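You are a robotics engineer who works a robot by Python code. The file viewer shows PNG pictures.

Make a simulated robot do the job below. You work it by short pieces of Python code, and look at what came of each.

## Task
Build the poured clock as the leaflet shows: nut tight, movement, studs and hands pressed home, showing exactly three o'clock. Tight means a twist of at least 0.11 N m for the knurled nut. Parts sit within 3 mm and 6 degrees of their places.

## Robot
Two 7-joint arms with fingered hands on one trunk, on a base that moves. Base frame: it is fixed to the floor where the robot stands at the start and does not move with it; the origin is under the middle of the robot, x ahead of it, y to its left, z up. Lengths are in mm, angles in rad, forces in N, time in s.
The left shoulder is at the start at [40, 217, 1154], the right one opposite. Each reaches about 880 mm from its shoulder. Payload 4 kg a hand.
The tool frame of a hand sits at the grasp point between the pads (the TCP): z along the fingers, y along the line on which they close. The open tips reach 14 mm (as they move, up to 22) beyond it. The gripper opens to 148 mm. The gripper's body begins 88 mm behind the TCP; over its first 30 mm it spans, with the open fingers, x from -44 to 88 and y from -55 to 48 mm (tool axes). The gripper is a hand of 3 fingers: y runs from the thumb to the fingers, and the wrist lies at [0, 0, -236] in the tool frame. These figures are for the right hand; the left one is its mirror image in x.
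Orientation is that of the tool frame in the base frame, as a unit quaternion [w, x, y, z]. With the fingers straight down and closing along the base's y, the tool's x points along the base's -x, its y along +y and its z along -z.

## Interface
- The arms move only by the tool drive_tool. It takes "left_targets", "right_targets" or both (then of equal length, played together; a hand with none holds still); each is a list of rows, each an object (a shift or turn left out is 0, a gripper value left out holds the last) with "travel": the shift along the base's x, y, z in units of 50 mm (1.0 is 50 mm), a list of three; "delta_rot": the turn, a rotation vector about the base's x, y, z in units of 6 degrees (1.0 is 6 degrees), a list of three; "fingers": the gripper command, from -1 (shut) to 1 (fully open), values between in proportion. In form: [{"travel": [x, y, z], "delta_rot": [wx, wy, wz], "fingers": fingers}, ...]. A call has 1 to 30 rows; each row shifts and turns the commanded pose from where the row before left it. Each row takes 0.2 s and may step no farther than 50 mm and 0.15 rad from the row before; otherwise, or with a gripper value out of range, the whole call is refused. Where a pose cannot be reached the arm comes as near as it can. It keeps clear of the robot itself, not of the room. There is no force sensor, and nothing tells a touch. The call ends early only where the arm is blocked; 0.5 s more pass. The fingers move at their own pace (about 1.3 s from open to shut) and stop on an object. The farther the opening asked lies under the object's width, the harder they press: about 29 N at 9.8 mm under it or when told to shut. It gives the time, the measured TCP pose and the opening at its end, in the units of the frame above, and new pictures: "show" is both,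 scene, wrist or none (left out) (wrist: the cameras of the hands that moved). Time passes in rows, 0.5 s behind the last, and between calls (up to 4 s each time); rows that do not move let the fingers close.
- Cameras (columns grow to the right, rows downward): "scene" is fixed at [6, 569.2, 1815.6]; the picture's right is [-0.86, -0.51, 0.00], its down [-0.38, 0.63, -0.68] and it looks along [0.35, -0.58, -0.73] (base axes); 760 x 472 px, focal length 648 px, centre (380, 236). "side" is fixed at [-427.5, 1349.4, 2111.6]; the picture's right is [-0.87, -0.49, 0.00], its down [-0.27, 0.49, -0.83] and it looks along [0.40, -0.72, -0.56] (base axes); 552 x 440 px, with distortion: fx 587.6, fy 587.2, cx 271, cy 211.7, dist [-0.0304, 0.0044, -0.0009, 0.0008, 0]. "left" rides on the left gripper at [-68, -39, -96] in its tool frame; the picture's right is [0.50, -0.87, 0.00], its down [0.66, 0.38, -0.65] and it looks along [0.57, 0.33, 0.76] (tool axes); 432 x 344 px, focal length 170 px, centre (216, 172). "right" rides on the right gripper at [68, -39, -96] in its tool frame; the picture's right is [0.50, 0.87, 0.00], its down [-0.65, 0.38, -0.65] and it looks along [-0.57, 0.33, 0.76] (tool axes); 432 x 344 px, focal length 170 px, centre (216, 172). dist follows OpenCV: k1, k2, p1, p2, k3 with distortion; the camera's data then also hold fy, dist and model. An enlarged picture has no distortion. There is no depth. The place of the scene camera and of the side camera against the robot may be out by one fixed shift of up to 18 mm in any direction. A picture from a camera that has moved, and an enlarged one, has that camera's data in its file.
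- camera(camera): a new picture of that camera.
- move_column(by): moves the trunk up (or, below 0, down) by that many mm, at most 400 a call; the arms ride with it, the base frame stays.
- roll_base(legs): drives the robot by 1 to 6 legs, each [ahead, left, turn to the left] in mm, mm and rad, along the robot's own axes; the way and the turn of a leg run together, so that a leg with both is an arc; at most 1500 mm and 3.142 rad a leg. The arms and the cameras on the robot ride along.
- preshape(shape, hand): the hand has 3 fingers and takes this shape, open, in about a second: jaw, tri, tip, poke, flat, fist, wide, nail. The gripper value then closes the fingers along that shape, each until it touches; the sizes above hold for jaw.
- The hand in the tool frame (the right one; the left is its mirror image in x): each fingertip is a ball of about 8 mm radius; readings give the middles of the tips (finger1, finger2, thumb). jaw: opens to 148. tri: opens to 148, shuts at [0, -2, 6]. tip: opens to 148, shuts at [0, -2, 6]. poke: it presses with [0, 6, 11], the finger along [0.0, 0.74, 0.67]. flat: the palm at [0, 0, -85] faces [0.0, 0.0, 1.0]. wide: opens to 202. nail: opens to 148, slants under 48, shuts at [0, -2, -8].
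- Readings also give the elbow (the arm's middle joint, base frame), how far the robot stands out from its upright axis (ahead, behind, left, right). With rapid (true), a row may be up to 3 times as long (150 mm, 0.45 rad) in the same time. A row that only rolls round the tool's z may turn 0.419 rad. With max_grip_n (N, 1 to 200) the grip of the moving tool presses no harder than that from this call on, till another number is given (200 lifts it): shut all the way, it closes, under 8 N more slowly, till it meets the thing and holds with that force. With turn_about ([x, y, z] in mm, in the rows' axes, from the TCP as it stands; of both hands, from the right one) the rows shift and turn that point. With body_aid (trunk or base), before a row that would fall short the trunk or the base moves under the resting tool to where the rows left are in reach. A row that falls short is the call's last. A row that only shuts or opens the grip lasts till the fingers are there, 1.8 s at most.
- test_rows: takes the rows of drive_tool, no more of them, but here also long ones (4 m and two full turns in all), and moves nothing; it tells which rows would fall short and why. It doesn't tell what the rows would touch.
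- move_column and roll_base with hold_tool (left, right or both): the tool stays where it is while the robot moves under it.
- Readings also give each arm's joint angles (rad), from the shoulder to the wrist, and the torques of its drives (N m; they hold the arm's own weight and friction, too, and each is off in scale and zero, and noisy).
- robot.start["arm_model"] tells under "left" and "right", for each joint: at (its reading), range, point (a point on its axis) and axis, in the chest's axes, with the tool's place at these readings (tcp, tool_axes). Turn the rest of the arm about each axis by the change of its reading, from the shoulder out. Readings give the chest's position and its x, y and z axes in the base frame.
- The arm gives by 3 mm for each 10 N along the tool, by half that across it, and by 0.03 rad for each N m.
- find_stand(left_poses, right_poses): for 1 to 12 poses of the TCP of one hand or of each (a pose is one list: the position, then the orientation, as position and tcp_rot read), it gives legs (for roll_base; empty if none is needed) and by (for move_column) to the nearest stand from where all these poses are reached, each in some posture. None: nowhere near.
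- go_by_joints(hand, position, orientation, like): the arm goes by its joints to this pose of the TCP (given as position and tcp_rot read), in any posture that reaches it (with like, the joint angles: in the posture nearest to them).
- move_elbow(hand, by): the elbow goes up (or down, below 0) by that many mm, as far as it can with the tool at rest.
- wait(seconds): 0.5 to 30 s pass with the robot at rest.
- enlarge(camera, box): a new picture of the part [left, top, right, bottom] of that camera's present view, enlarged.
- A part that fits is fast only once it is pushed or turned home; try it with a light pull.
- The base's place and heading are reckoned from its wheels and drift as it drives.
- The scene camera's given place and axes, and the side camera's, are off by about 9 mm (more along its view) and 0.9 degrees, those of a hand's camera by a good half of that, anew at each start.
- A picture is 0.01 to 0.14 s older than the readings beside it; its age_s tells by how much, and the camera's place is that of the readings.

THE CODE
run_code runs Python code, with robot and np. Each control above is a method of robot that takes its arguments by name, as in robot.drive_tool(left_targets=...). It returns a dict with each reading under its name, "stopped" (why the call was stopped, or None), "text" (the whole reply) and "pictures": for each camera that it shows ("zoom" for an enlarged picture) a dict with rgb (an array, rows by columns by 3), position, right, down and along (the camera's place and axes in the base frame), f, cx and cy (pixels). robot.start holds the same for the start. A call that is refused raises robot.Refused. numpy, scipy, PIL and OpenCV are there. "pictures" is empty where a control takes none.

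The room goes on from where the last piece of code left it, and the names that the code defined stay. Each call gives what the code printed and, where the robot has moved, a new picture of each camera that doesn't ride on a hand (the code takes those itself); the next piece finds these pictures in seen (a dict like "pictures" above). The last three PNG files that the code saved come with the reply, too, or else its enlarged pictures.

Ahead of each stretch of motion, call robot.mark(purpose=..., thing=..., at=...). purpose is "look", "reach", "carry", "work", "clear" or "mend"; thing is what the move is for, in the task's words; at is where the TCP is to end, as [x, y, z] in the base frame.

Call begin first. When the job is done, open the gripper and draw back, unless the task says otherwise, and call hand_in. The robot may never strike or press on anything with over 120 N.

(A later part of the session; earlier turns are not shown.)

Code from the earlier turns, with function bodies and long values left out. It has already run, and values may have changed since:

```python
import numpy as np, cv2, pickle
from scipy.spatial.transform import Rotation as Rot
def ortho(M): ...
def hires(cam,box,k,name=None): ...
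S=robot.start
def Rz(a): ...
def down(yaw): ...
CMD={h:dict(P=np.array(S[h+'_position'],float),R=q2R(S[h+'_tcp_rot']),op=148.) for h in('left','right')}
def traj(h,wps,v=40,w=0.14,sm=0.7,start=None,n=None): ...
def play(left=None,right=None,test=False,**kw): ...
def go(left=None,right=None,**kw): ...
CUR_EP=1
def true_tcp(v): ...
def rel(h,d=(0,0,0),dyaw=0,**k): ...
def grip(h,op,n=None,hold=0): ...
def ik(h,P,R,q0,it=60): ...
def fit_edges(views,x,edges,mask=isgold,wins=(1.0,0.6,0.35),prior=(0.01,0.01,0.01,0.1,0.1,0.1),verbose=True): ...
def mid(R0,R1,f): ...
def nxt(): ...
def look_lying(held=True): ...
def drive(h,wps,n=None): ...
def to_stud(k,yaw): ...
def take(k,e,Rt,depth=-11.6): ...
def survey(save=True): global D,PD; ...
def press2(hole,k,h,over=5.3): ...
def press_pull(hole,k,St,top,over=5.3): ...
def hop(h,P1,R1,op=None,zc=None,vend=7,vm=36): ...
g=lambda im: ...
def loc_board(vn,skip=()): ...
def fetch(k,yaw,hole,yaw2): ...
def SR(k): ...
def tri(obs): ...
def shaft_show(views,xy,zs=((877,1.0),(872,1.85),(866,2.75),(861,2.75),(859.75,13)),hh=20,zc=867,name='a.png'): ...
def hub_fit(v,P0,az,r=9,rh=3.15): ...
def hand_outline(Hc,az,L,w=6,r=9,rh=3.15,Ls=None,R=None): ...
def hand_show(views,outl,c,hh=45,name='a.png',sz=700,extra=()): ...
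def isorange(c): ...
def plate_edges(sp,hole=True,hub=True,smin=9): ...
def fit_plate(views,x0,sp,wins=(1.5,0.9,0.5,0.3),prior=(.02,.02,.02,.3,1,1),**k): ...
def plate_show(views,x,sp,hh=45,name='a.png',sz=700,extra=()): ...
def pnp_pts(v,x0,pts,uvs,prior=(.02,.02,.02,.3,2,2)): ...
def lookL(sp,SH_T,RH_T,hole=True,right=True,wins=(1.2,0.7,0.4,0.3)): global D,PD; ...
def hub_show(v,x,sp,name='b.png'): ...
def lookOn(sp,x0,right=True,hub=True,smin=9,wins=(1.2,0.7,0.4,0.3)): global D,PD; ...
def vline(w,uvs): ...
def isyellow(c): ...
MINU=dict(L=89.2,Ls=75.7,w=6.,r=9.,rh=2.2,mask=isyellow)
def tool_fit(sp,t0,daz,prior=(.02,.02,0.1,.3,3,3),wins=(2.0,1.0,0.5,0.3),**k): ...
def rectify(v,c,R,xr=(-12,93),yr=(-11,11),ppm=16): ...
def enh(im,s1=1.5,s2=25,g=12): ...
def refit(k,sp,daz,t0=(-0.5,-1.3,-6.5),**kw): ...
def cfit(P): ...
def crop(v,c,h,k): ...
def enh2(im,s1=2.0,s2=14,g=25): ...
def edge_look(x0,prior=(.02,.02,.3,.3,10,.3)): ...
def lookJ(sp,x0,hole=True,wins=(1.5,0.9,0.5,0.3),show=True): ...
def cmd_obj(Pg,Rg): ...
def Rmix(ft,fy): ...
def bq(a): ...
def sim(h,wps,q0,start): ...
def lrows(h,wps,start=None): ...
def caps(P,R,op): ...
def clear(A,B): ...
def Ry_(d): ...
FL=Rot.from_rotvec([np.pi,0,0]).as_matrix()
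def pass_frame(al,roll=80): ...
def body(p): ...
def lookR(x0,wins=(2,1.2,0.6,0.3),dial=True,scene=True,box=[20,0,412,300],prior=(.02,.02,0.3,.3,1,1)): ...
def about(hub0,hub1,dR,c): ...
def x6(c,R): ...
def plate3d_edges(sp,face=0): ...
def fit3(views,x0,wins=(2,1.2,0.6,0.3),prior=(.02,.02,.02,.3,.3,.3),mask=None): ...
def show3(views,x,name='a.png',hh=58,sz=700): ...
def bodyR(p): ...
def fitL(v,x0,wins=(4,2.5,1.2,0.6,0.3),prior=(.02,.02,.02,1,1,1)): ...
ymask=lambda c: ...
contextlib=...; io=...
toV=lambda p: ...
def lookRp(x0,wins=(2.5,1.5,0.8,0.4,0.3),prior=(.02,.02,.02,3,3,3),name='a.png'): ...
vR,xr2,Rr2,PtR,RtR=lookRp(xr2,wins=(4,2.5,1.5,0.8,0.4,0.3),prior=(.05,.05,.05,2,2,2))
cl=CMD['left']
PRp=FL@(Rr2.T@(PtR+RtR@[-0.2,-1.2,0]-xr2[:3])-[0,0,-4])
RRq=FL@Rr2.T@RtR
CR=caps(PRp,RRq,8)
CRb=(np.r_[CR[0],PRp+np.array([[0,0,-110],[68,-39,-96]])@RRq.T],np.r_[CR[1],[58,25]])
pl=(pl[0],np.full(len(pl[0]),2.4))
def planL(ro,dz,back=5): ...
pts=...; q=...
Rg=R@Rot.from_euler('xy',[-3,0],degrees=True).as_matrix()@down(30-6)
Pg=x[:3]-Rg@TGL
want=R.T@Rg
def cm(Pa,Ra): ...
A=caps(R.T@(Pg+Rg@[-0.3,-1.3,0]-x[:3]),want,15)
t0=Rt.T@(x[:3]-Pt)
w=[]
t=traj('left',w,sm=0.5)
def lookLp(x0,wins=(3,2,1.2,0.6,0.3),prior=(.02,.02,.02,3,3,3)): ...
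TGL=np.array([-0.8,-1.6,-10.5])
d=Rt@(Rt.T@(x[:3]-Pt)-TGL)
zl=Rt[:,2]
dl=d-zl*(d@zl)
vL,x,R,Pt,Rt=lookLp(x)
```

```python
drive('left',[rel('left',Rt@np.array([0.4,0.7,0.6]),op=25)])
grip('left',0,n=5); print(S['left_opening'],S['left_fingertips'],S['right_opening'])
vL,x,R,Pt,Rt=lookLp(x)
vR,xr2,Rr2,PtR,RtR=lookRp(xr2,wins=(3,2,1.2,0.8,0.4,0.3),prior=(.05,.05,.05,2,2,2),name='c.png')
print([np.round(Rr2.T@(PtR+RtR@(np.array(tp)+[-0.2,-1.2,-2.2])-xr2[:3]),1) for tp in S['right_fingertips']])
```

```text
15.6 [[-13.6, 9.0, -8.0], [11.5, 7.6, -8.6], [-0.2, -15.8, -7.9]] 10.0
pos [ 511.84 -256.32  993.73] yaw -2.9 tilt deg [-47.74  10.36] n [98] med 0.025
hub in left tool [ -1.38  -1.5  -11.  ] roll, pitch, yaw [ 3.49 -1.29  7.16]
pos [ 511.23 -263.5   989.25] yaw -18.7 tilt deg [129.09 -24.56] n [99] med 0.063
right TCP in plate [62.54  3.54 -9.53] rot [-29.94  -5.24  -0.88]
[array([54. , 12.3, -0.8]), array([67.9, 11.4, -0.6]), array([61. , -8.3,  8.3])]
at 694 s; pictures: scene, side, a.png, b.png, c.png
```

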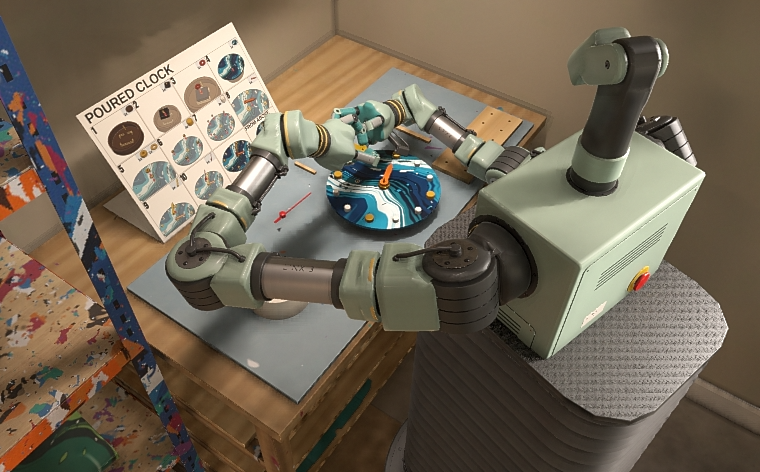

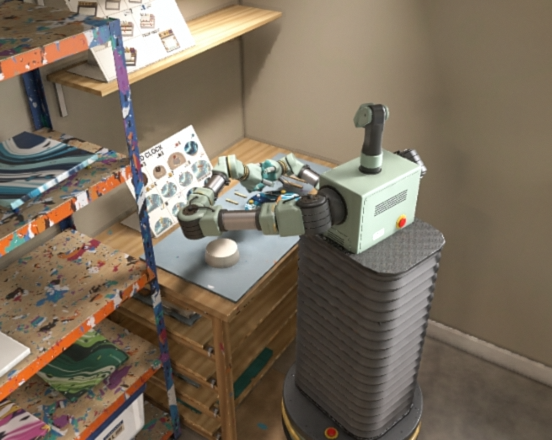

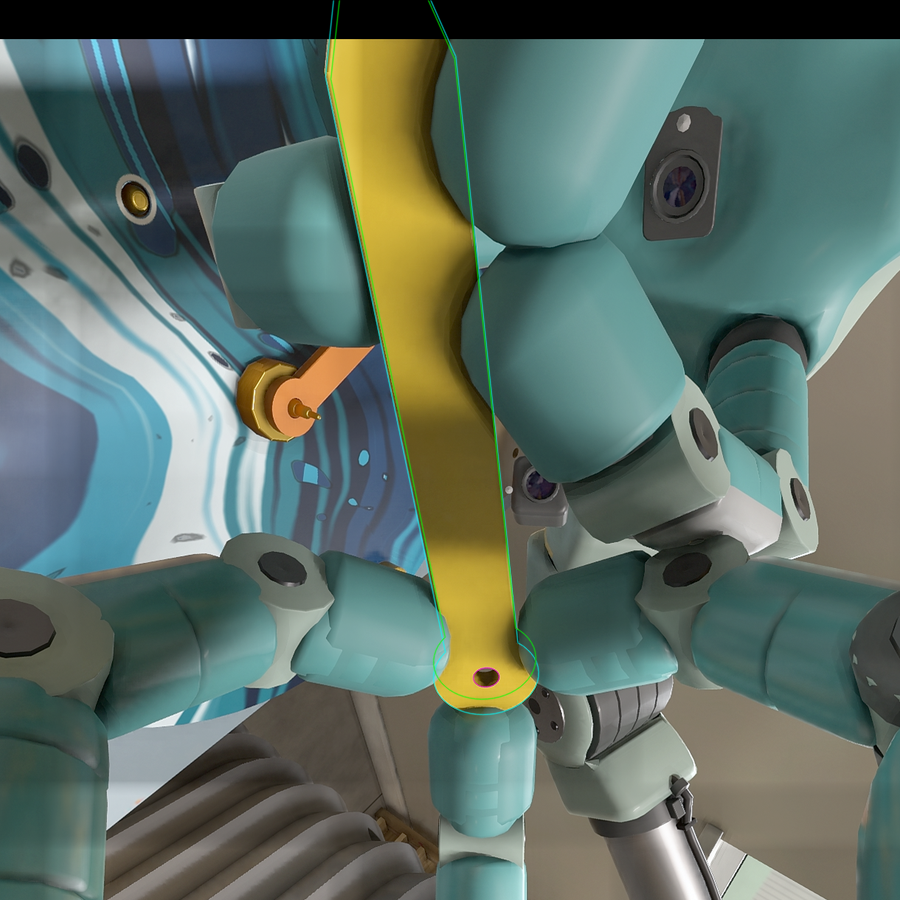

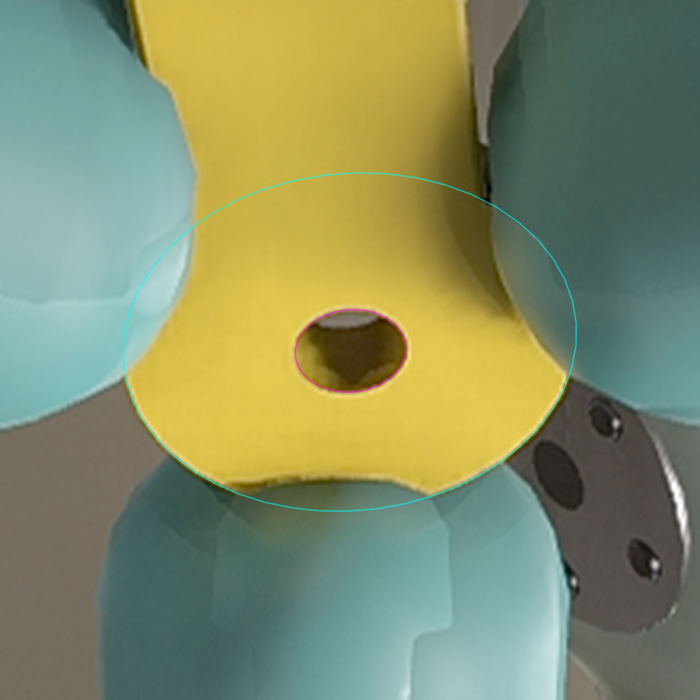

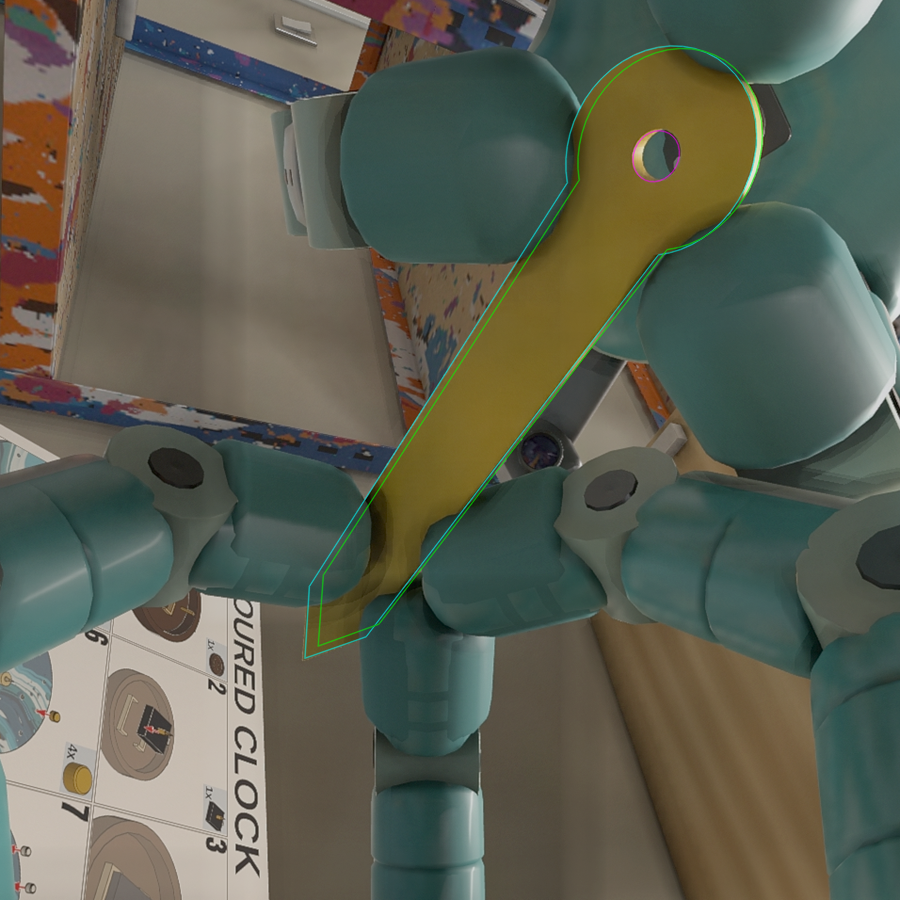

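```python
zr=CMD['right']['R'][:,2]; bb=Rr2[:,0]
robot.mark(purpose='clear',thing='yellow minute hand (right hand lets go)',at=[float(q) for q in CMD['right']['P']-zr*32])
grip('right',20); print(S['left_opening'],S['right_opening'])
drive('right',[rel('right',-zr*a+bb*b_,op=20) for a,b_ in ((4,1.5),(14,4),(32,6))]); print(S['left_opening'])
vL,x,R,Pt,Rt=lookLp(x,wins=(5,3,2,1.2,0.6,0.3),prior=(.05,.05,.05,1,1,1))
```

```text
13.8 20.1
12.3
pos [ 509.2  -261.08  990.19] yaw -3.7 tilt deg [-21.2    4.37] n [85] med 0.055
hub in left tool [ 1.93 -1.39 -2.89] roll, pitch, yaw [30.55 -4.8   4.75]
at 697 s; pictures: scene, side, a.png, b.png
```

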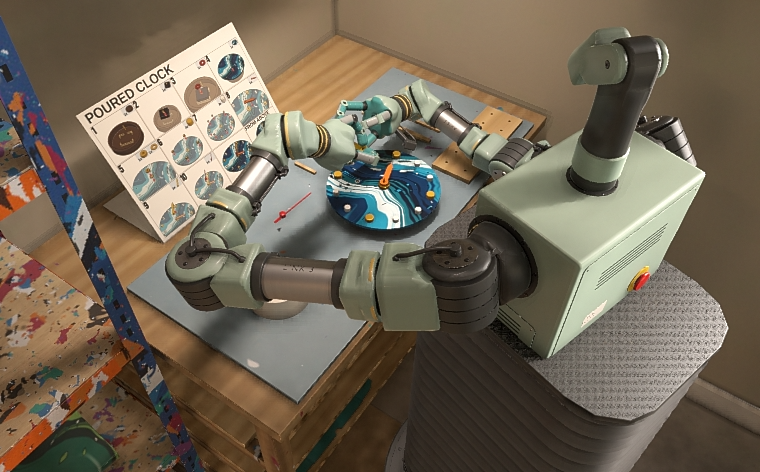

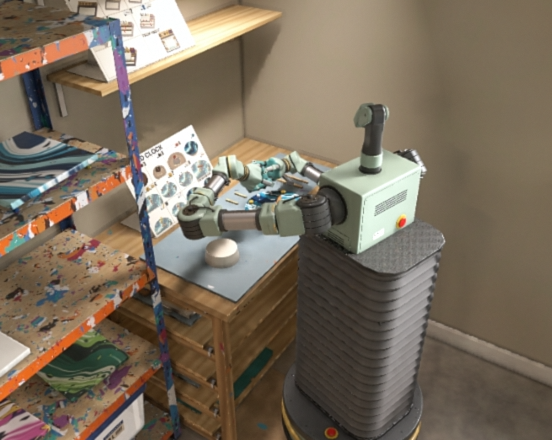

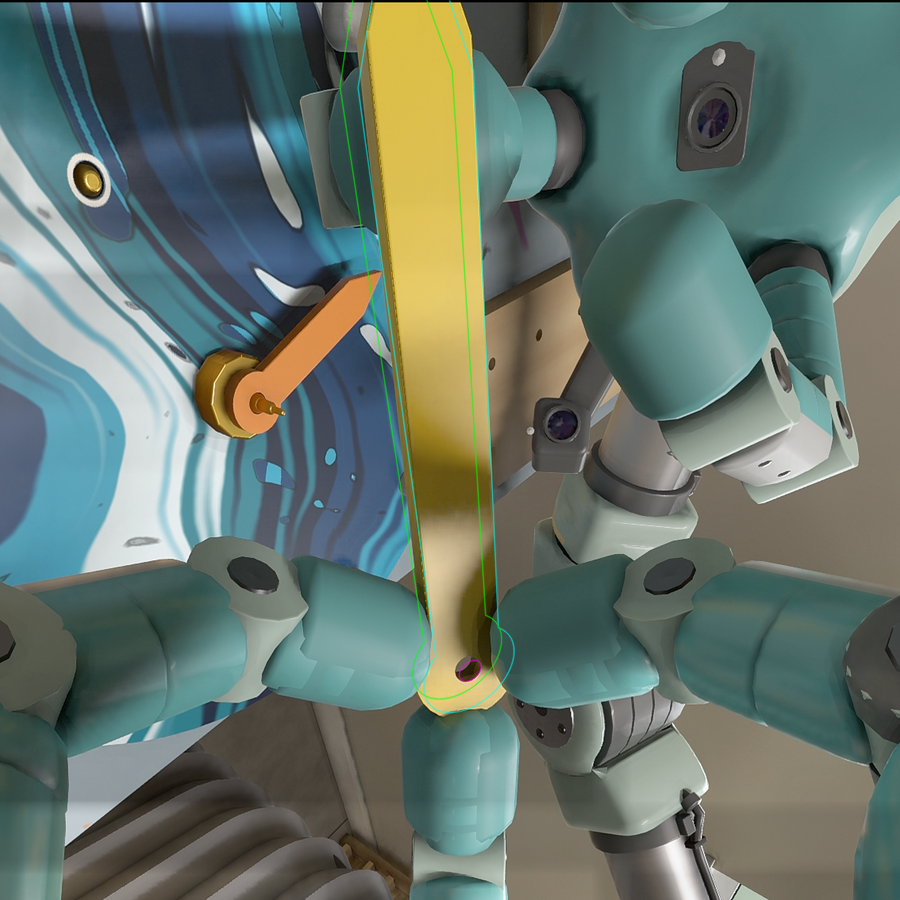

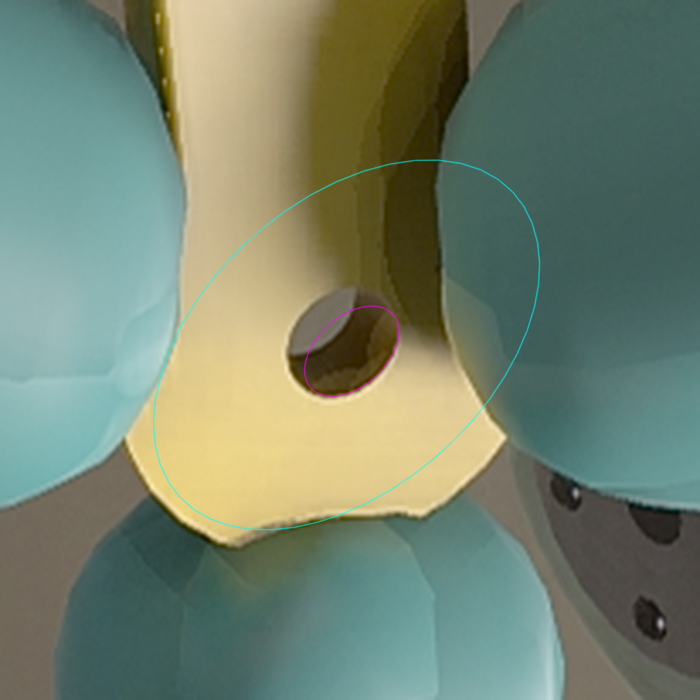

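```python
def gridfit(v,rolls,pits,yaws,t0=(-0.8,-1.6,-9.)):
    Pt,Rt=true_tcp(v); best=None
    for ro in rolls:
      for pi_ in pits:
        for ya in yaws:
            R0=Rt@down(30).T@Rot.from_euler('xyz',[ro,pi_,ya],degrees=True).as_matrix(); x0=x6(Pt+Rt@np.array(t0),R0)
            with contextlib.redirect_stdout(io.StringIO()) as so:
                xx,Rr_=fit_plate([v],x0,dict(MINU,mask=ymask),wins=(2,1.2,0.6,0.3),prior=(.05,.05,.05,1,1,1))
            nn=int(so.getvalue().split(' n [')[1].split(']')[0]); med=float(so.getvalue().split('med')[1]); sc_=med/max(nn,1)**2
            print(ro,pi_,ya,Rt.T@(xx[:3]-Pt),Rot.from_matrix(down(30)@Rt.T@Rr_).as_euler('xyz',degrees=True),nn,med)
            if best is None or sc_<best[0]: best=(sc_,xx,Rr_)
    return best[1],best[2]
x,R=gridfit(vL,(8,16),(6,12,18),(4,))
vR=hires('right',[20,0,412,300],5,'r%d'%nxt()); vR['ep']=CUR_EP; vR['e']=np.zeros(6)
show3([vL,vR],x,sz=800); hub_show(vL,x,MINU); print(S['left_fingertips'])
```

```text
8 6 4 [ 1.93 -1.37 -3.91] [30.15 -3.2   4.74] 78 0.049
8 12 4 [ 1.64 -1.53 -4.16] [30.91 -3.05  4.73] 83 0.051
8 18 4 [-2.6  -3.53 -8.4 ] [30.62  9.65  4.64] 104 0.045
16 6 4 [ 0.11 -2.38 -5.28] [32.76 -3.03  4.75] 81 0.038
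16 12 4 [ 1.56 -1.57 -4.3 ] [30.85 -3.18  4.74] 78 0.048
16 18 4 [-2.67 -3.47 -8.43] [27.8  12.13  4.67] 104 0.053
[[-11.9, 7.8, -8.0], [11.2, 6.0, -8.6], [0.0, -15.2, -8.1]]
at 697 s; pictures: a.png, b.png
```

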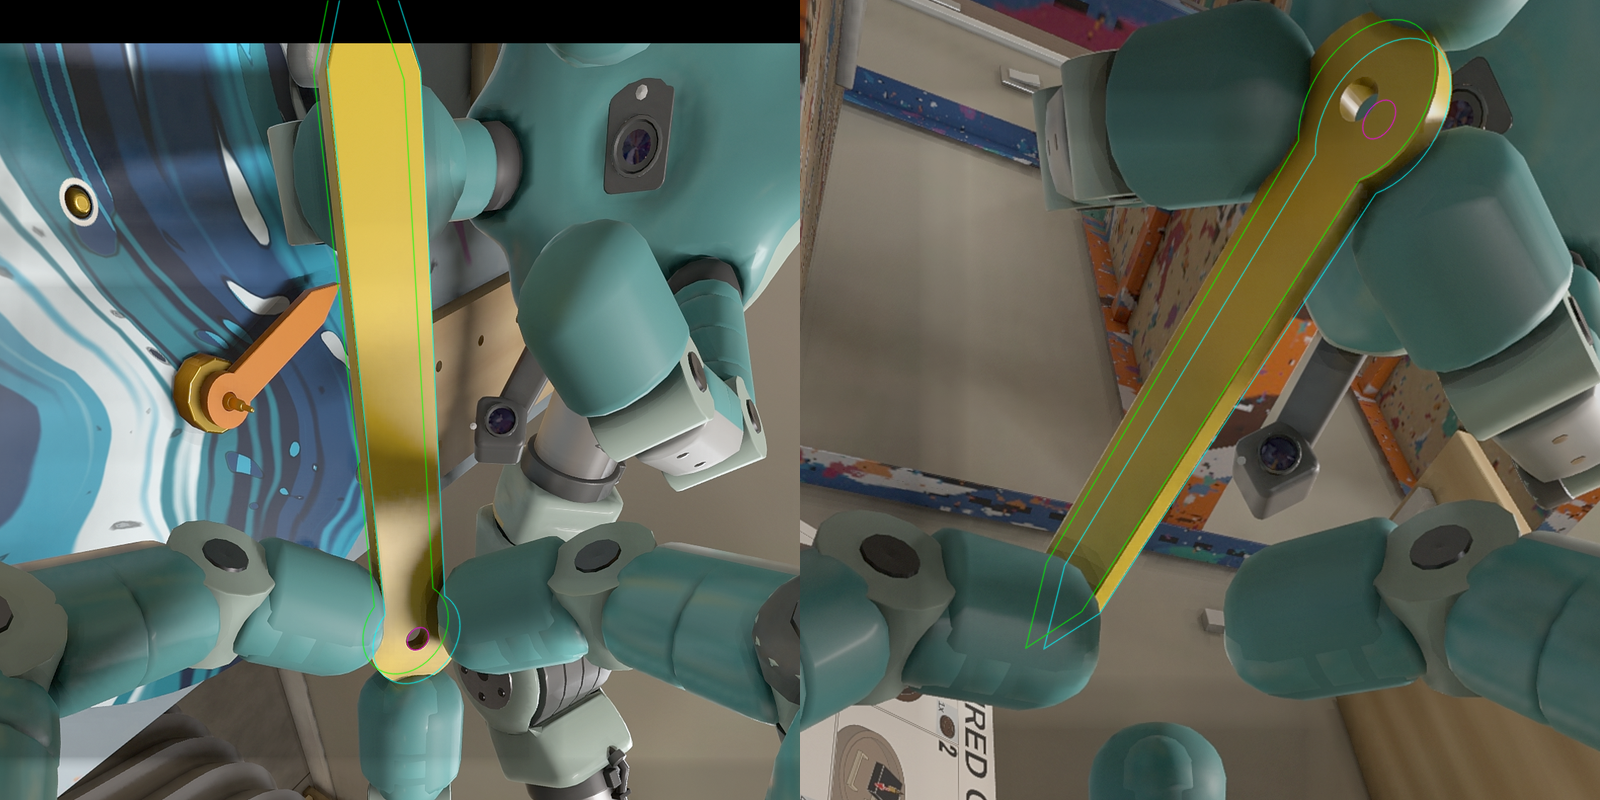

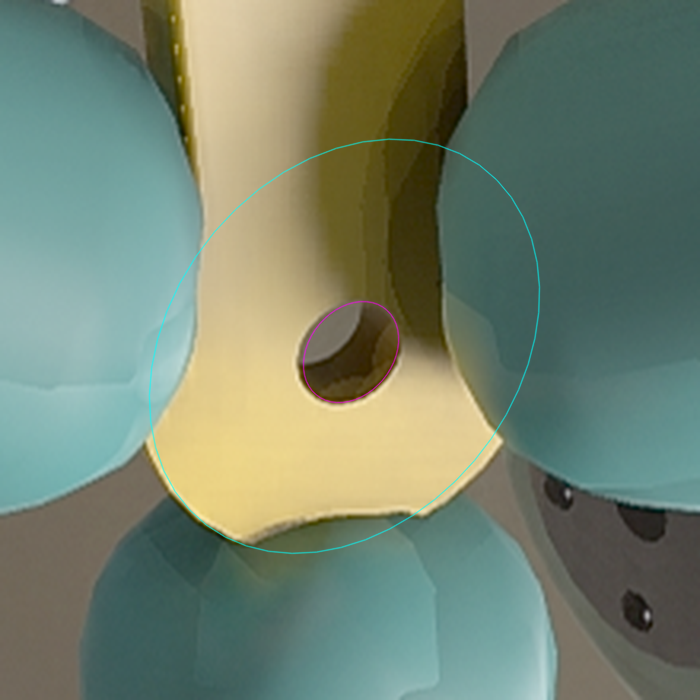

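```python
Pt,Rt=true_tcp(vL); PtR,RtR=true_tcp(vR); res_=[]
for ro in (16,22):
  for pi_ in (10,14):
    R0=Rt@down(30).T@Rot.from_euler('xyz',[ro,pi_,4.6],degrees=True).as_matrix(); x0=x6(Pt+Rt@np.array([-2.3,-2.9,-9.6]),R0)
    xx,Rr_=fit_edges([vL],x0,plate3d_edges(MINU),mask=ymask,wins=(1.2,0.8,0.5,0.3),prior=(.05,.05,.05,2,2,2))
    print('   ',Rt.T@(xx[:3]-Pt),Rot.from_matrix(down(30)@Rt.T@Rr_).as_euler('xyz',degrees=True)); res_.append((xx,Rr_))
x,R=res_[3]
x0=x6(x[:3]+R@[0,0,-4]+[-1.0,-2.5,-2.0],R@FL)
xr3,Rr3=fit_edges([vR],x0,plate3d_edges(MINU),mask=ymask,wins=(2.5,1.5,0.8,0.5,0.3),prior=(.05,.05,.05,4,4,4))
print('views differ',xr3[:3]+Rr3@[0,0,-4]-x[:3],np.degrees(Rot.from_matrix(R.T@Rr3@FL).as_rotvec()))
print('right tips',[np.round(Rr3.T@(PtR+RtR@(np.array(tp)+[-0.2,-1.2,-2.2])-xr3[:3]),1) for tp in S['right_fingertips']])
print('left tips',[np.round(R.T@(Pt+Rt@(np.array(tp)+[-0.3,-1.3,-2.2])-x[:3]),1) for tp in S['left_fingertips']], 'normal',R[:,2])
show3([vL],x,sz=800); hub_show(vL,x,MINU); show3([vR],xr3,sz=800,name='c.png')
```

```text
pos [ 512.93 -258.74  991.74] yaw -13.8 tilt deg [-26.72  20.34] n [104] med 0.044
    [-1.05 -2.53 -6.29] [22.47 11.45  4.73]
pos [ 512.97 -258.72  991.76] yaw -13.9 tilt deg [-26.62  20.51] n [104] med 0.051
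    [-1.08 -2.55 -6.33] [22.52 11.65  4.74]
pos [ 514.32 -258.29  992.76] yaw -14.4 tilt deg [-14.58  16.14] n [96] med 0.038
    [-1.92 -3.5  -7.5 ] [35.16 10.06  4.61]
pos [ 512.97 -258.73  991.76] yaw -13.9 tilt deg [-26.44  20.46] n [104] med 0.056
    [-1.08 -2.55 -6.32] [22.71 11.64  4.73]
pos [ 512.25 -264.78  985.62] yaw -59.6 tilt deg [123.06 -89.56] n [104] med 0.071
views differ [ 0.38 -4.54 -2.6 ] [ 4.81 -3.05  1.25]
right tips [array([52.8, 30.9, -3.1]), array([83.8, 30.2, -4.9]), array([68.8, 15.8, 18.3])]
left tips [array([ 5.3, 13.9, -0.3]), array([-14.5,   1.9,   0.9]), array([  4.3, -10. ,   9.6])] normal [0.34 0.44 0.83]
at 697 s; pictures: a.png, b.png, c.png
```

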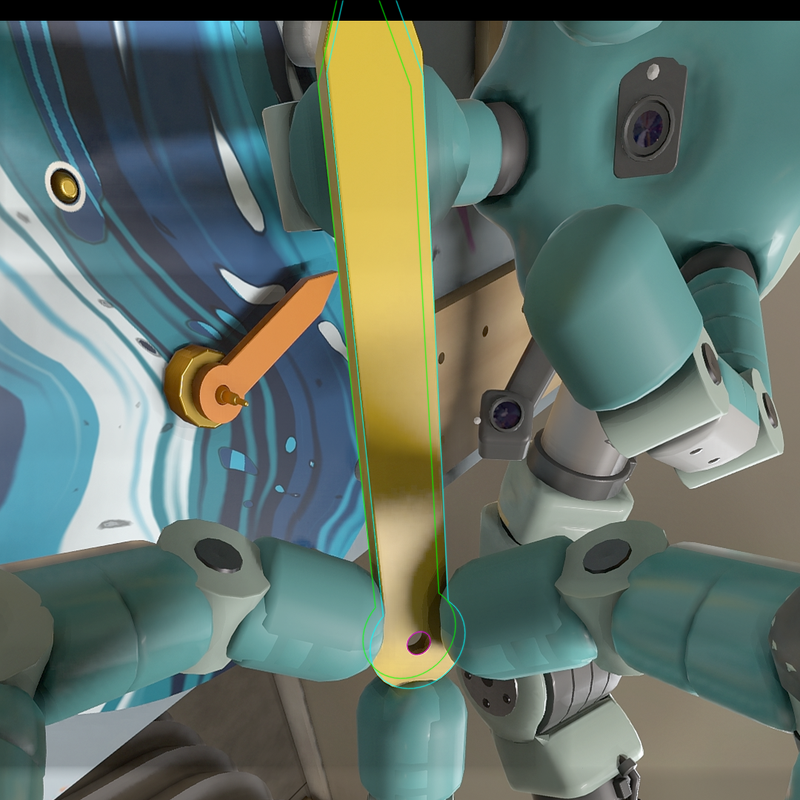

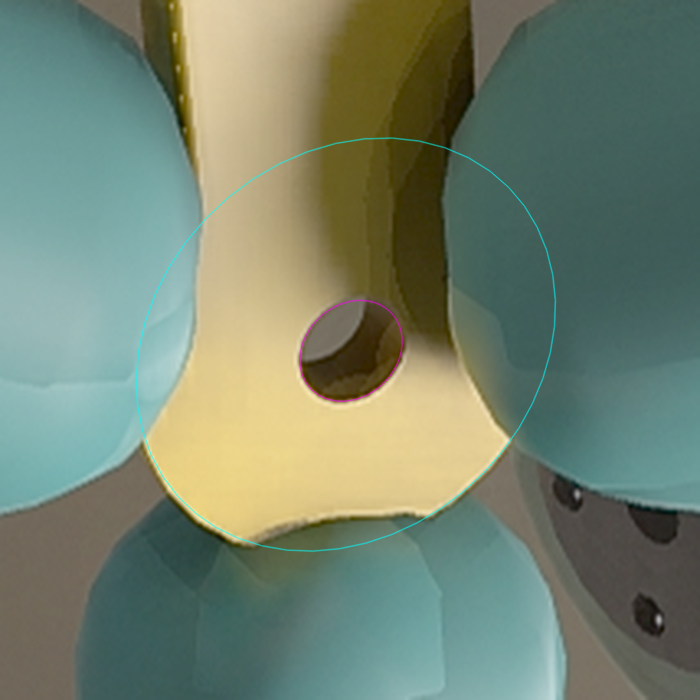

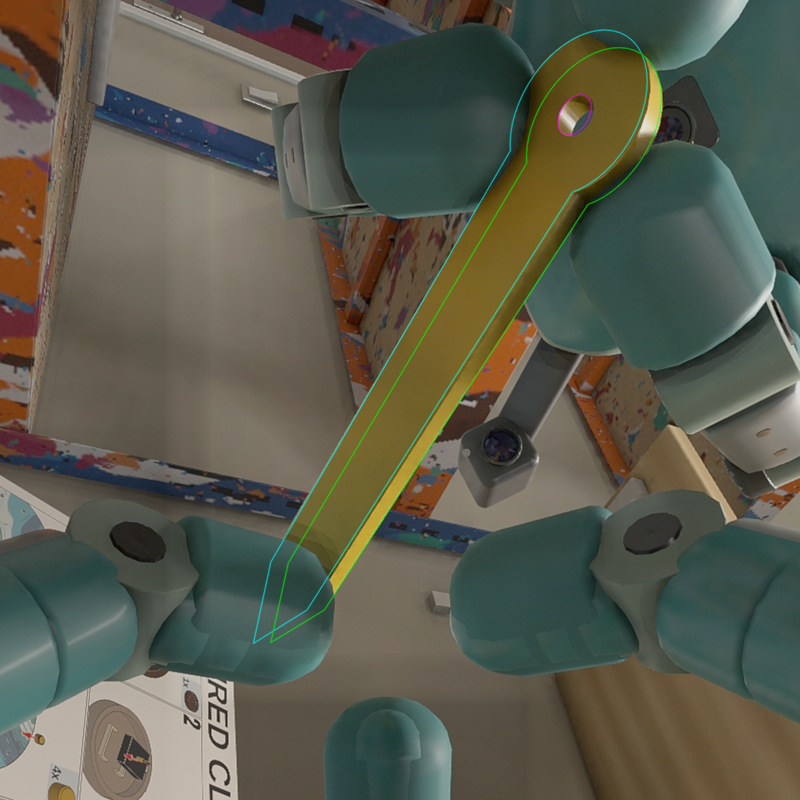

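```python
xN,RN=x.copy(),R.copy(); oN=xr3[:3]+Rr3@[0,0,-4]+[0,1.0,0.8]      # new-top frame as the right arm reckons it
cr=CMD['right']; XF=64.
def full(P,Rm,op,h):
    X,r_=caps(P,Rm,op); cam=[68 if h=='right' else -68,-39,-96]; cam2=[50 if h=='right' else -50,-29,-125]
    B=P+np.array([[0,0,-115],[0,0,-160],[0,0,-200],cam,cam2])@Rm.T
    return np.r_[X,B],np.r_[r_,[55,52,52,24,15]]
Lnow=full(RN.T@(Pt+Rt@[-0.3,-1.3,0]-xN[:3]),RN.T@Rt,12.3,'left')
RLn=Ry_(-6)@down(34); TGL=np.array([-0.8,-1.6,-9.3]); Lnew=lambda op:full(-RLn@(TGL+[0.3,1.3,0]),RLn,op,'left')
base=np.c_[[1,0,0],[0,0,-1],[0,1,0]].astype(float)      # thumb on top
for nm,an in [('thumb up +',179.9),('cam below',60),('cam hub side',-60)]:
  for sg in ([1,-1] if an>100 else [1]):
    Rin=base@Rz(np.radians(180))@Rz(np.radians(an*sg))
    top=Rin@np.array([[0,-1,0],[0.87,0.5,0],[-0.87,0.5,0]]).T; cam=Rin@[68,-39,-96]
    Tin=np.array([XF,0,-2-3.5])-Rin@np.array([-0.2,-1.2,-10.0]); Pg=oN+RN@Tin; Rg=RN@Rin
    m=dict(P=cr['P']+(Pg-PtR),R=ortho(Rg@RtR.T@cr['R']))
    Rm0=ortho(RN@base@Rz(np.pi)@RtR.T@cr['R'])
    wr=[dict(P=m['P']-m['R'][:,2]*42,R=Rm0@Rz(np.radians(an*sg*0.5)),op=28),dict(P=m['P']-m['R'][:,2]*30,R=m['R'],op=28),dict(P=m['P'],R=m['R'],op=28)]
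    t,out,worst,zmin=sim('right',wr,S['right_joint angles'],cr)
    print(nm,sg,'cam',np.round(cam),'q',np.round(out[-1][0],2),'margin %.2f'%worst,np.round(out[-1][1][3]),'clear now %.1f new open %.1f new shut/right open %.1f'%(clear(full(Tin,Rin,28,'right'),Lnow),clear(full(Tin,Rin,4,'right'),Lnew(25)),clear(full(Tin,Rin,22,'right'),Lnew(15))))
print(Rg[:,2],np.degrees(Rot.from_matrix(Rm0@cr['R'].T).as_rotvec()))
```

```text
thumb up + 1 cam [ 68. -96.  39.] q [ 1.33  0.45 -1.37  1.27  2.62 -1.25  2.54] margin 0.21 [ 273. -570. 1081.] clear now 25.1 new open 15.8 new shut/right open 17.6
thumb up + -1 cam [ 68. -96.  39.] q [ 0.9  -0.19  0.14  1.27  2.26 -2.87 -2.74] margin -0.00 [ 309. -376.  954.] clear now 25.0 new open 15.9 new shut/right open 17.4
cam below 1 cam [-68. -96.  39.] q [ 1.1   0.33 -0.86  1.26  2.34 -1.62  0.74] margin 0.26 [ 275. -534. 1013.] clear now 24.2 new open 14.7 new shut/right open 16.3
cam hub side 1 cam [ -0. -96. -78.] q [ 0.94  0.12 -0.37  1.28  2.17 -2.1  -1.08] margin 0.25 [ 286. -468.  962.] clear now 23.3 new open 14.3 new shut/right open 15.4
[ 0.15  0.85 -0.5 ] [-39.4   13.35   0.62]
at 697 s; pictures: none, as the robot has not moved
```

```python
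from PIL import Image
a=hires('left',[20,0,412,344],2.2); b=hires('right',[20,0,412,344],2.2)
Image.fromarray(np.hstack([a['rgb'],b['rgb']])).save('a.png')
sc=hires('scene',[300,60,480,200],5); Image.fromarray(sc['rgb']).save('b.png')
print(xN,oN,Pt,PtR); print(S['left_opening'] if 'left_opening' in S else list(S.keys()))
```

```text
[ 512.97 -258.73  991.76   -0.24   -0.46    0.36] [ 513.35 -262.27  989.96] [ 509.86 -262.2   986.67] [ 574.92 -296.86  983.77]
12.3
at 697 s; pictures: a.png, b.png
```

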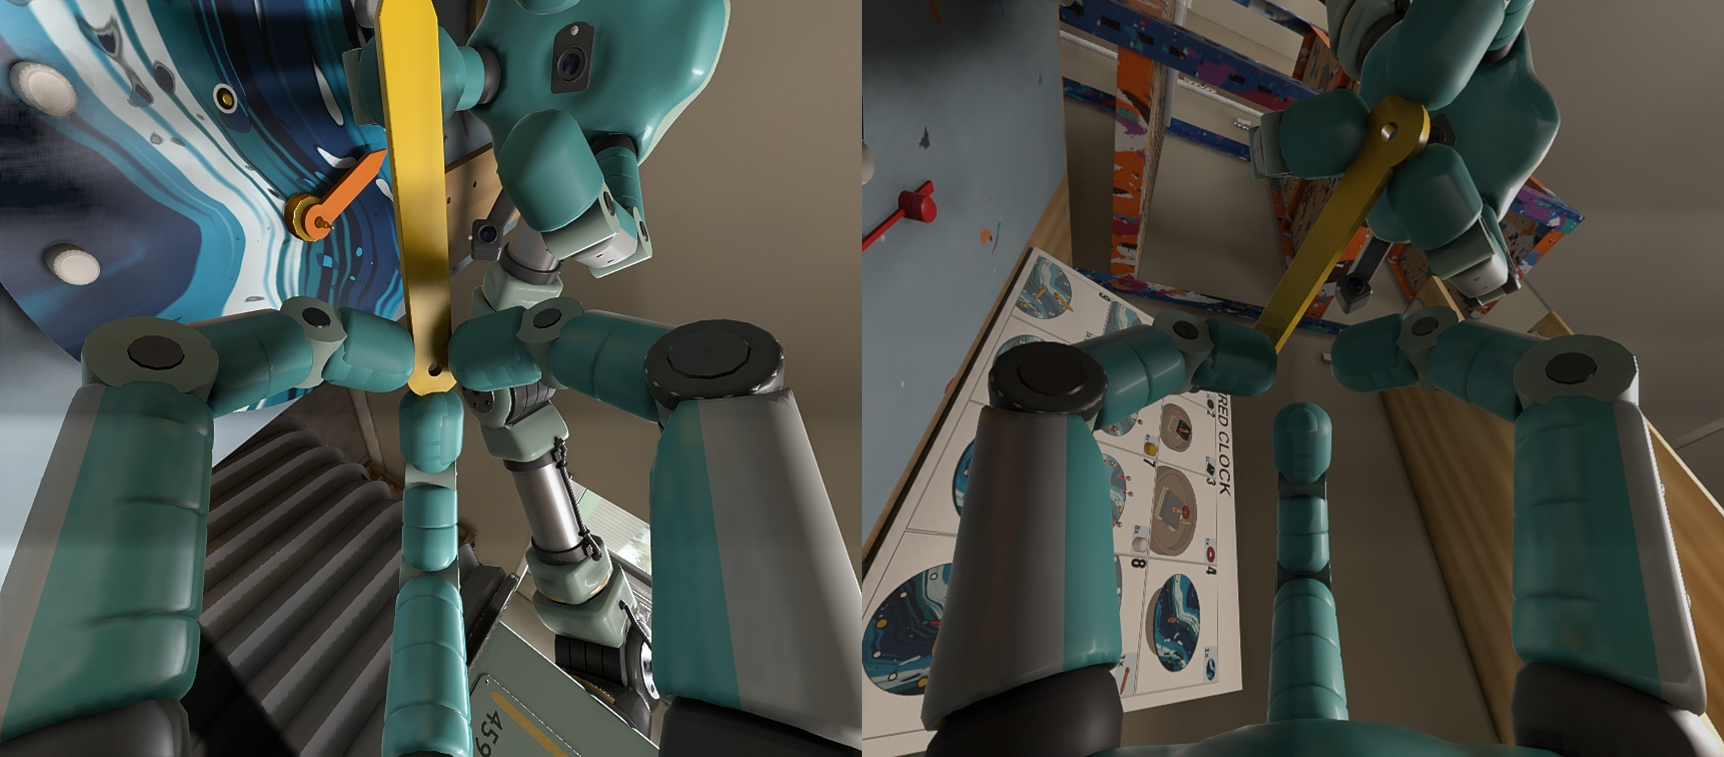

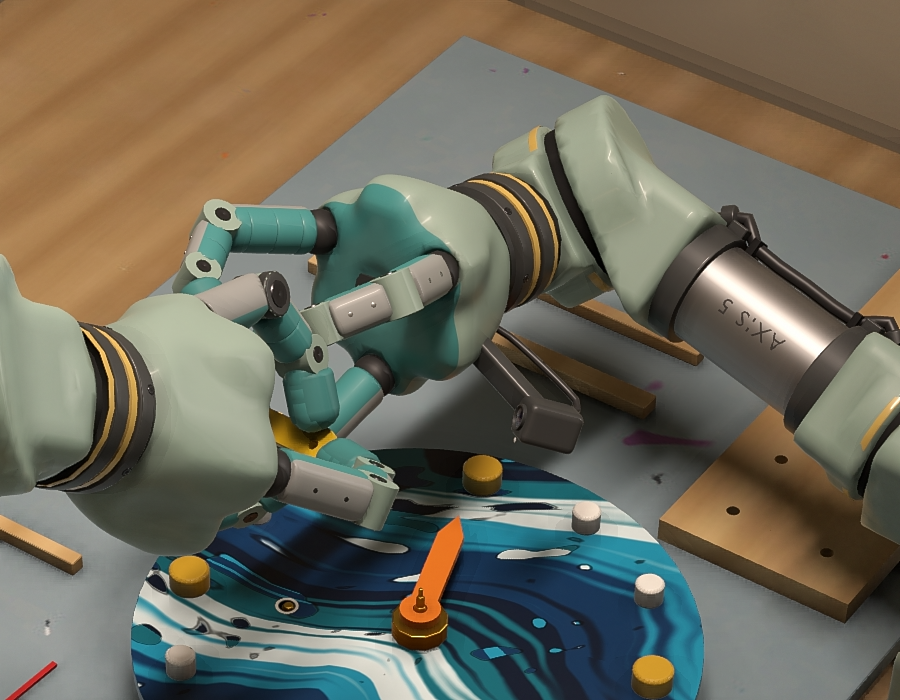

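```python
v,x,R,Pt,Rt=lookLp(xN); print(x-xN)
xN,RN=x,R
XF=64.
base=np.c_[[1,0,0],[0,0,-1],[0,1,0]].astype(float)
def platepts(o,Rp):
    X=[];r=[]
    for xx in np.arange(0,88,2.):
        w=4 if xx<76 else 4*(89-xx)/13
        for yy in (-w,0,w): X.append([xx,yy,-2]); r.append(2.6)
    for a in np.arange(0,360,20): X.append([7*np.cos(np.radians(a)),7*np.sin(np.radians(a)),-2]); r.append(2.6)
    return o+np.array(X)@Rp.T,np.array(r)
dR_=CMD['right']['P']-PtR; dRot=CMD['right']['R']@RtR.T
print('cmd-true',dR_,np.degrees(Rot.from_matrix(dRot).as_rotvec()))
print('right now in plate',RN.T@(PtR-oN),(RN.T@RtR).round(2),S['right_joint angles'])
PL=platepts(oN,RN); LH=full(Pt+(oN-xN[:3]),Rt,17,'left')
for an in (60,-60,179.9):
    Rin=base@Rz(np.pi)@Rz(np.radians(an)); Tin=np.array([XF,0,-5.5])-Rin@np.array([-0.2,-1.2,-10])
    Rg=RN@Rin; Pg=oN+RN@Tin; z=Rg[:,2]
    w=[dict(P=PtR-RtR[:,2]*8-RN[:,1]*6,R=mid(RtR,Rg,0.12),op=22,v=10),dict(P=Pg-z*44,R=mid(RtR,Rg,0.6),op=26,v=14),dict(P=Pg-z*30,R=Rg,op=28,v=10)]
    st=dict(P=PtR,R=RtR,op=20)
    t,out,worst,zmin=sim('right',w,S['right_joint angles'],st)
    print(an,len(t),'margin %.2f'%worst,'q',out[-1][0].round(2))
    print(' plate',[round(clear(full(p['P'],p['R'],p['op'],'right'),PL)) for p in t])
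    print(' left ',[round(clear(full(p['P'],p['R'],p['op'],'right'),LH)) for p in t])
    print(' in   ',[(round(clear(full(Pg-z*d,Rg,28,'right'),PL),1),round(clear(full(Pg-z*d,Rg,28,'right'),LH))) for d in (30,20,10,0)])
```

```text
pos [ 511.54 -259.67  991.44] yaw -5.0 tilt deg [-19.43   5.81] n [83] med 0.045
hub in left tool [ 0.19 -2.32 -5.15] roll, pitch, yaw [32.2  -3.01  4.76]
[-1.43 -0.94 -0.32  0.16  0.12 -0.26]
cmd-true [-0.1  -0.66 -0.95] [-0.26 -0.26  0.17]
right now in plate [ 64.97 -26.06 -11.18] [[-0.99  0.07  0.09]
 [ 0.04 -0.52  0.85]
 [ 0.11  0.85  0.52]] [0.791, 0.126, -0.267, 1.014, 2.621, -1.855, -0.641]
60 11 margin 0.24 q [ 1.1   0.28 -0.76  1.05  2.57 -1.8   0.43]
 plate [28, 33, 37, 36, 34, 32, 29, 26, 23, 20, 19]
 left  [31, 34, 36, 34, 32, 31, 31, 30, 30, 30, 30]
 in    [(np.float64(19.4), 30), (np.float64(11.0), 26), (np.float64(4.7), 24), (np.float64(3.1), 21)]
-60 12 margin 0.21 q [ 0.98  0.07 -0.24  1.06  2.36 -2.26 -1.34]
 plate [28, 33, 36, 36, 34, 32, 31, 28, 25, 22, 20, 20]
 left  [31, 36, 39, 38, 37, 36, 35, 34, 34, 34, 31, 29]
 in    [(np.float64(19.6), 29), (np.float64(11.2), 25), (np.float64(5.0), 22), (np.float64(3.5), 21)]
179.9 24 margin -0.01 q [ 1.28  0.39 -1.25  1.05  2.87 -1.52  2.25]
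 plate [27, 31, 34, 36, 35, 33, 31, 30, 28, 27, 26, 25, 25, 25, 25, 25, 24, 24, 24, 24, 23, 22, 21, 20]
 left  [30, 33, 37, 40, 41, 42, 43, 40, 35, 30, 26, 23, 19, 16, 13, 11, 11, 12, 14, 17, 21, 25, 29, 30]
 in    [(np.float64(20.4), 30), (np.float64(12.4), 26), (np.float64(6.5), 24), (np.float64(5.1), 22)]
at 697 s; pictures: a.png, b.png
```

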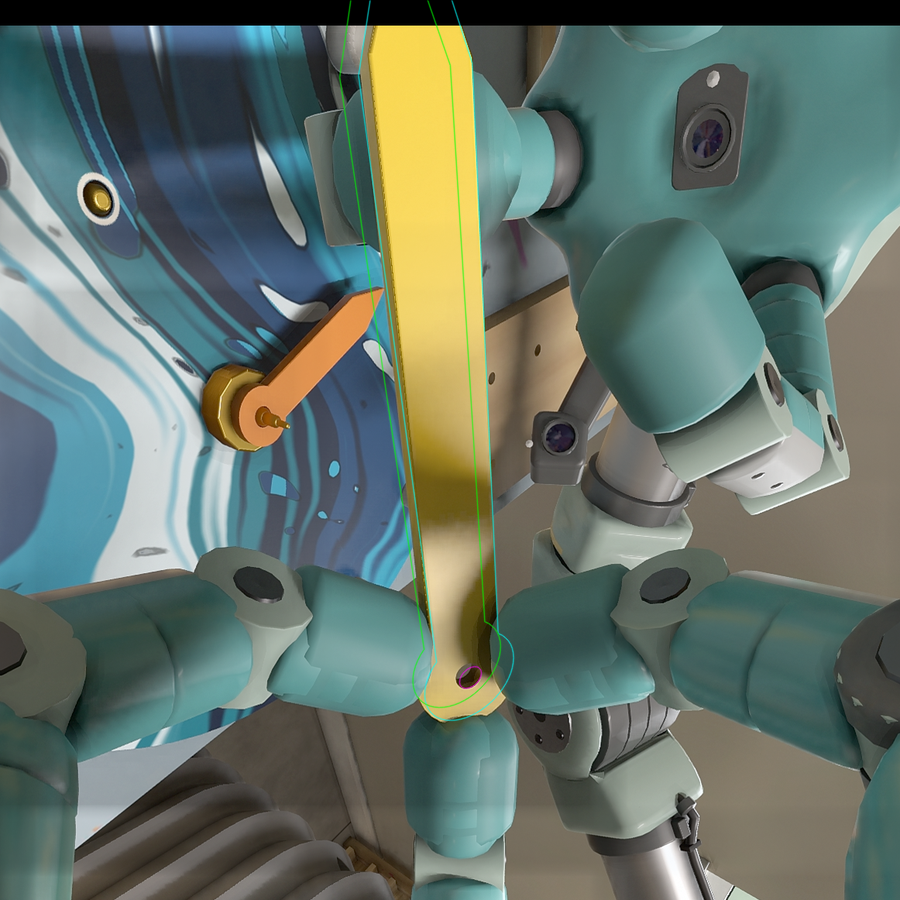

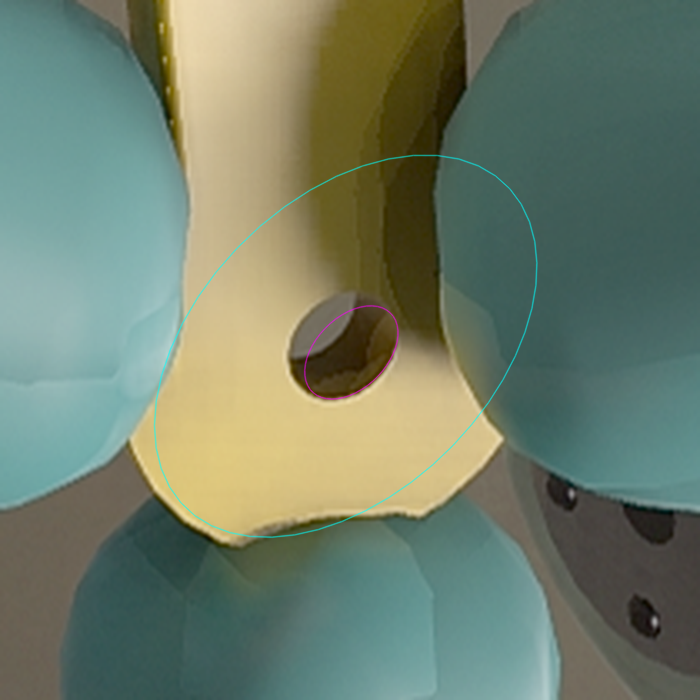

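```python
x_prev=np.array([512.97,-258.73,991.76,-0.24,-0.46,0.36])
x,R=fit3([v],x_prev,wins=(0.9,0.6,0.4,0.3),prior=(.02,.02,.02,3,3,3),mask=ymask) if False else fit_plate([v],x_prev,dict(MINU,mask=ymask),wins=(0.7,0.5,0.3),prior=(.02,.02,.02,3,3,3))
print(x-x_prev,'hub in left tool',Rt.T@(x[:3]-Pt),Rot.from_matrix(down(30)@Rt.T@R).as_euler('xyz',degrees=True))
show3([v],x,sz=900); hub_show(v,x,MINU)
xN,RN=x,R
# right camera: near face = old top
F=np.diag([1,-1,-1.]); xr0=x6(oN-4*RN[:,2],RN@F)
vr,xr,Rr,PtR,RtR=lookRp(xr0,wins=(1.2,0.8,0.5,0.3),name='c.png')
print('right reckons',xr[:3]-4*Rr[:,2],oN,np.degrees(Rot.from_matrix((Rr@F)@RN.T).as_rotvec()))
```

```text
pos [ 515.55 -257.2   993.23] yaw -14.7 tilt deg [-20.26  18.95] n [103] med 0.048
[ 2.58  1.53  1.47 -0.02  0.11 -0.03] hub in left tool [-2.97 -3.66 -8.85] [29.   11.61  4.67]
pos [ 512.14 -265.34  985.54] yaw -58.4 tilt deg [121.07 -87.47] n [106] med 0.057
right TCP in plate [68.09 16.83 -4.18] rot [-51.28   6.64  -1.97]
right reckons [ 513.34 -263.69  988.99] [ 513.35 -262.27  989.96] [-4.04 -0.36  2.13]
at 697 s; pictures: a.png, b.png, c.png
```

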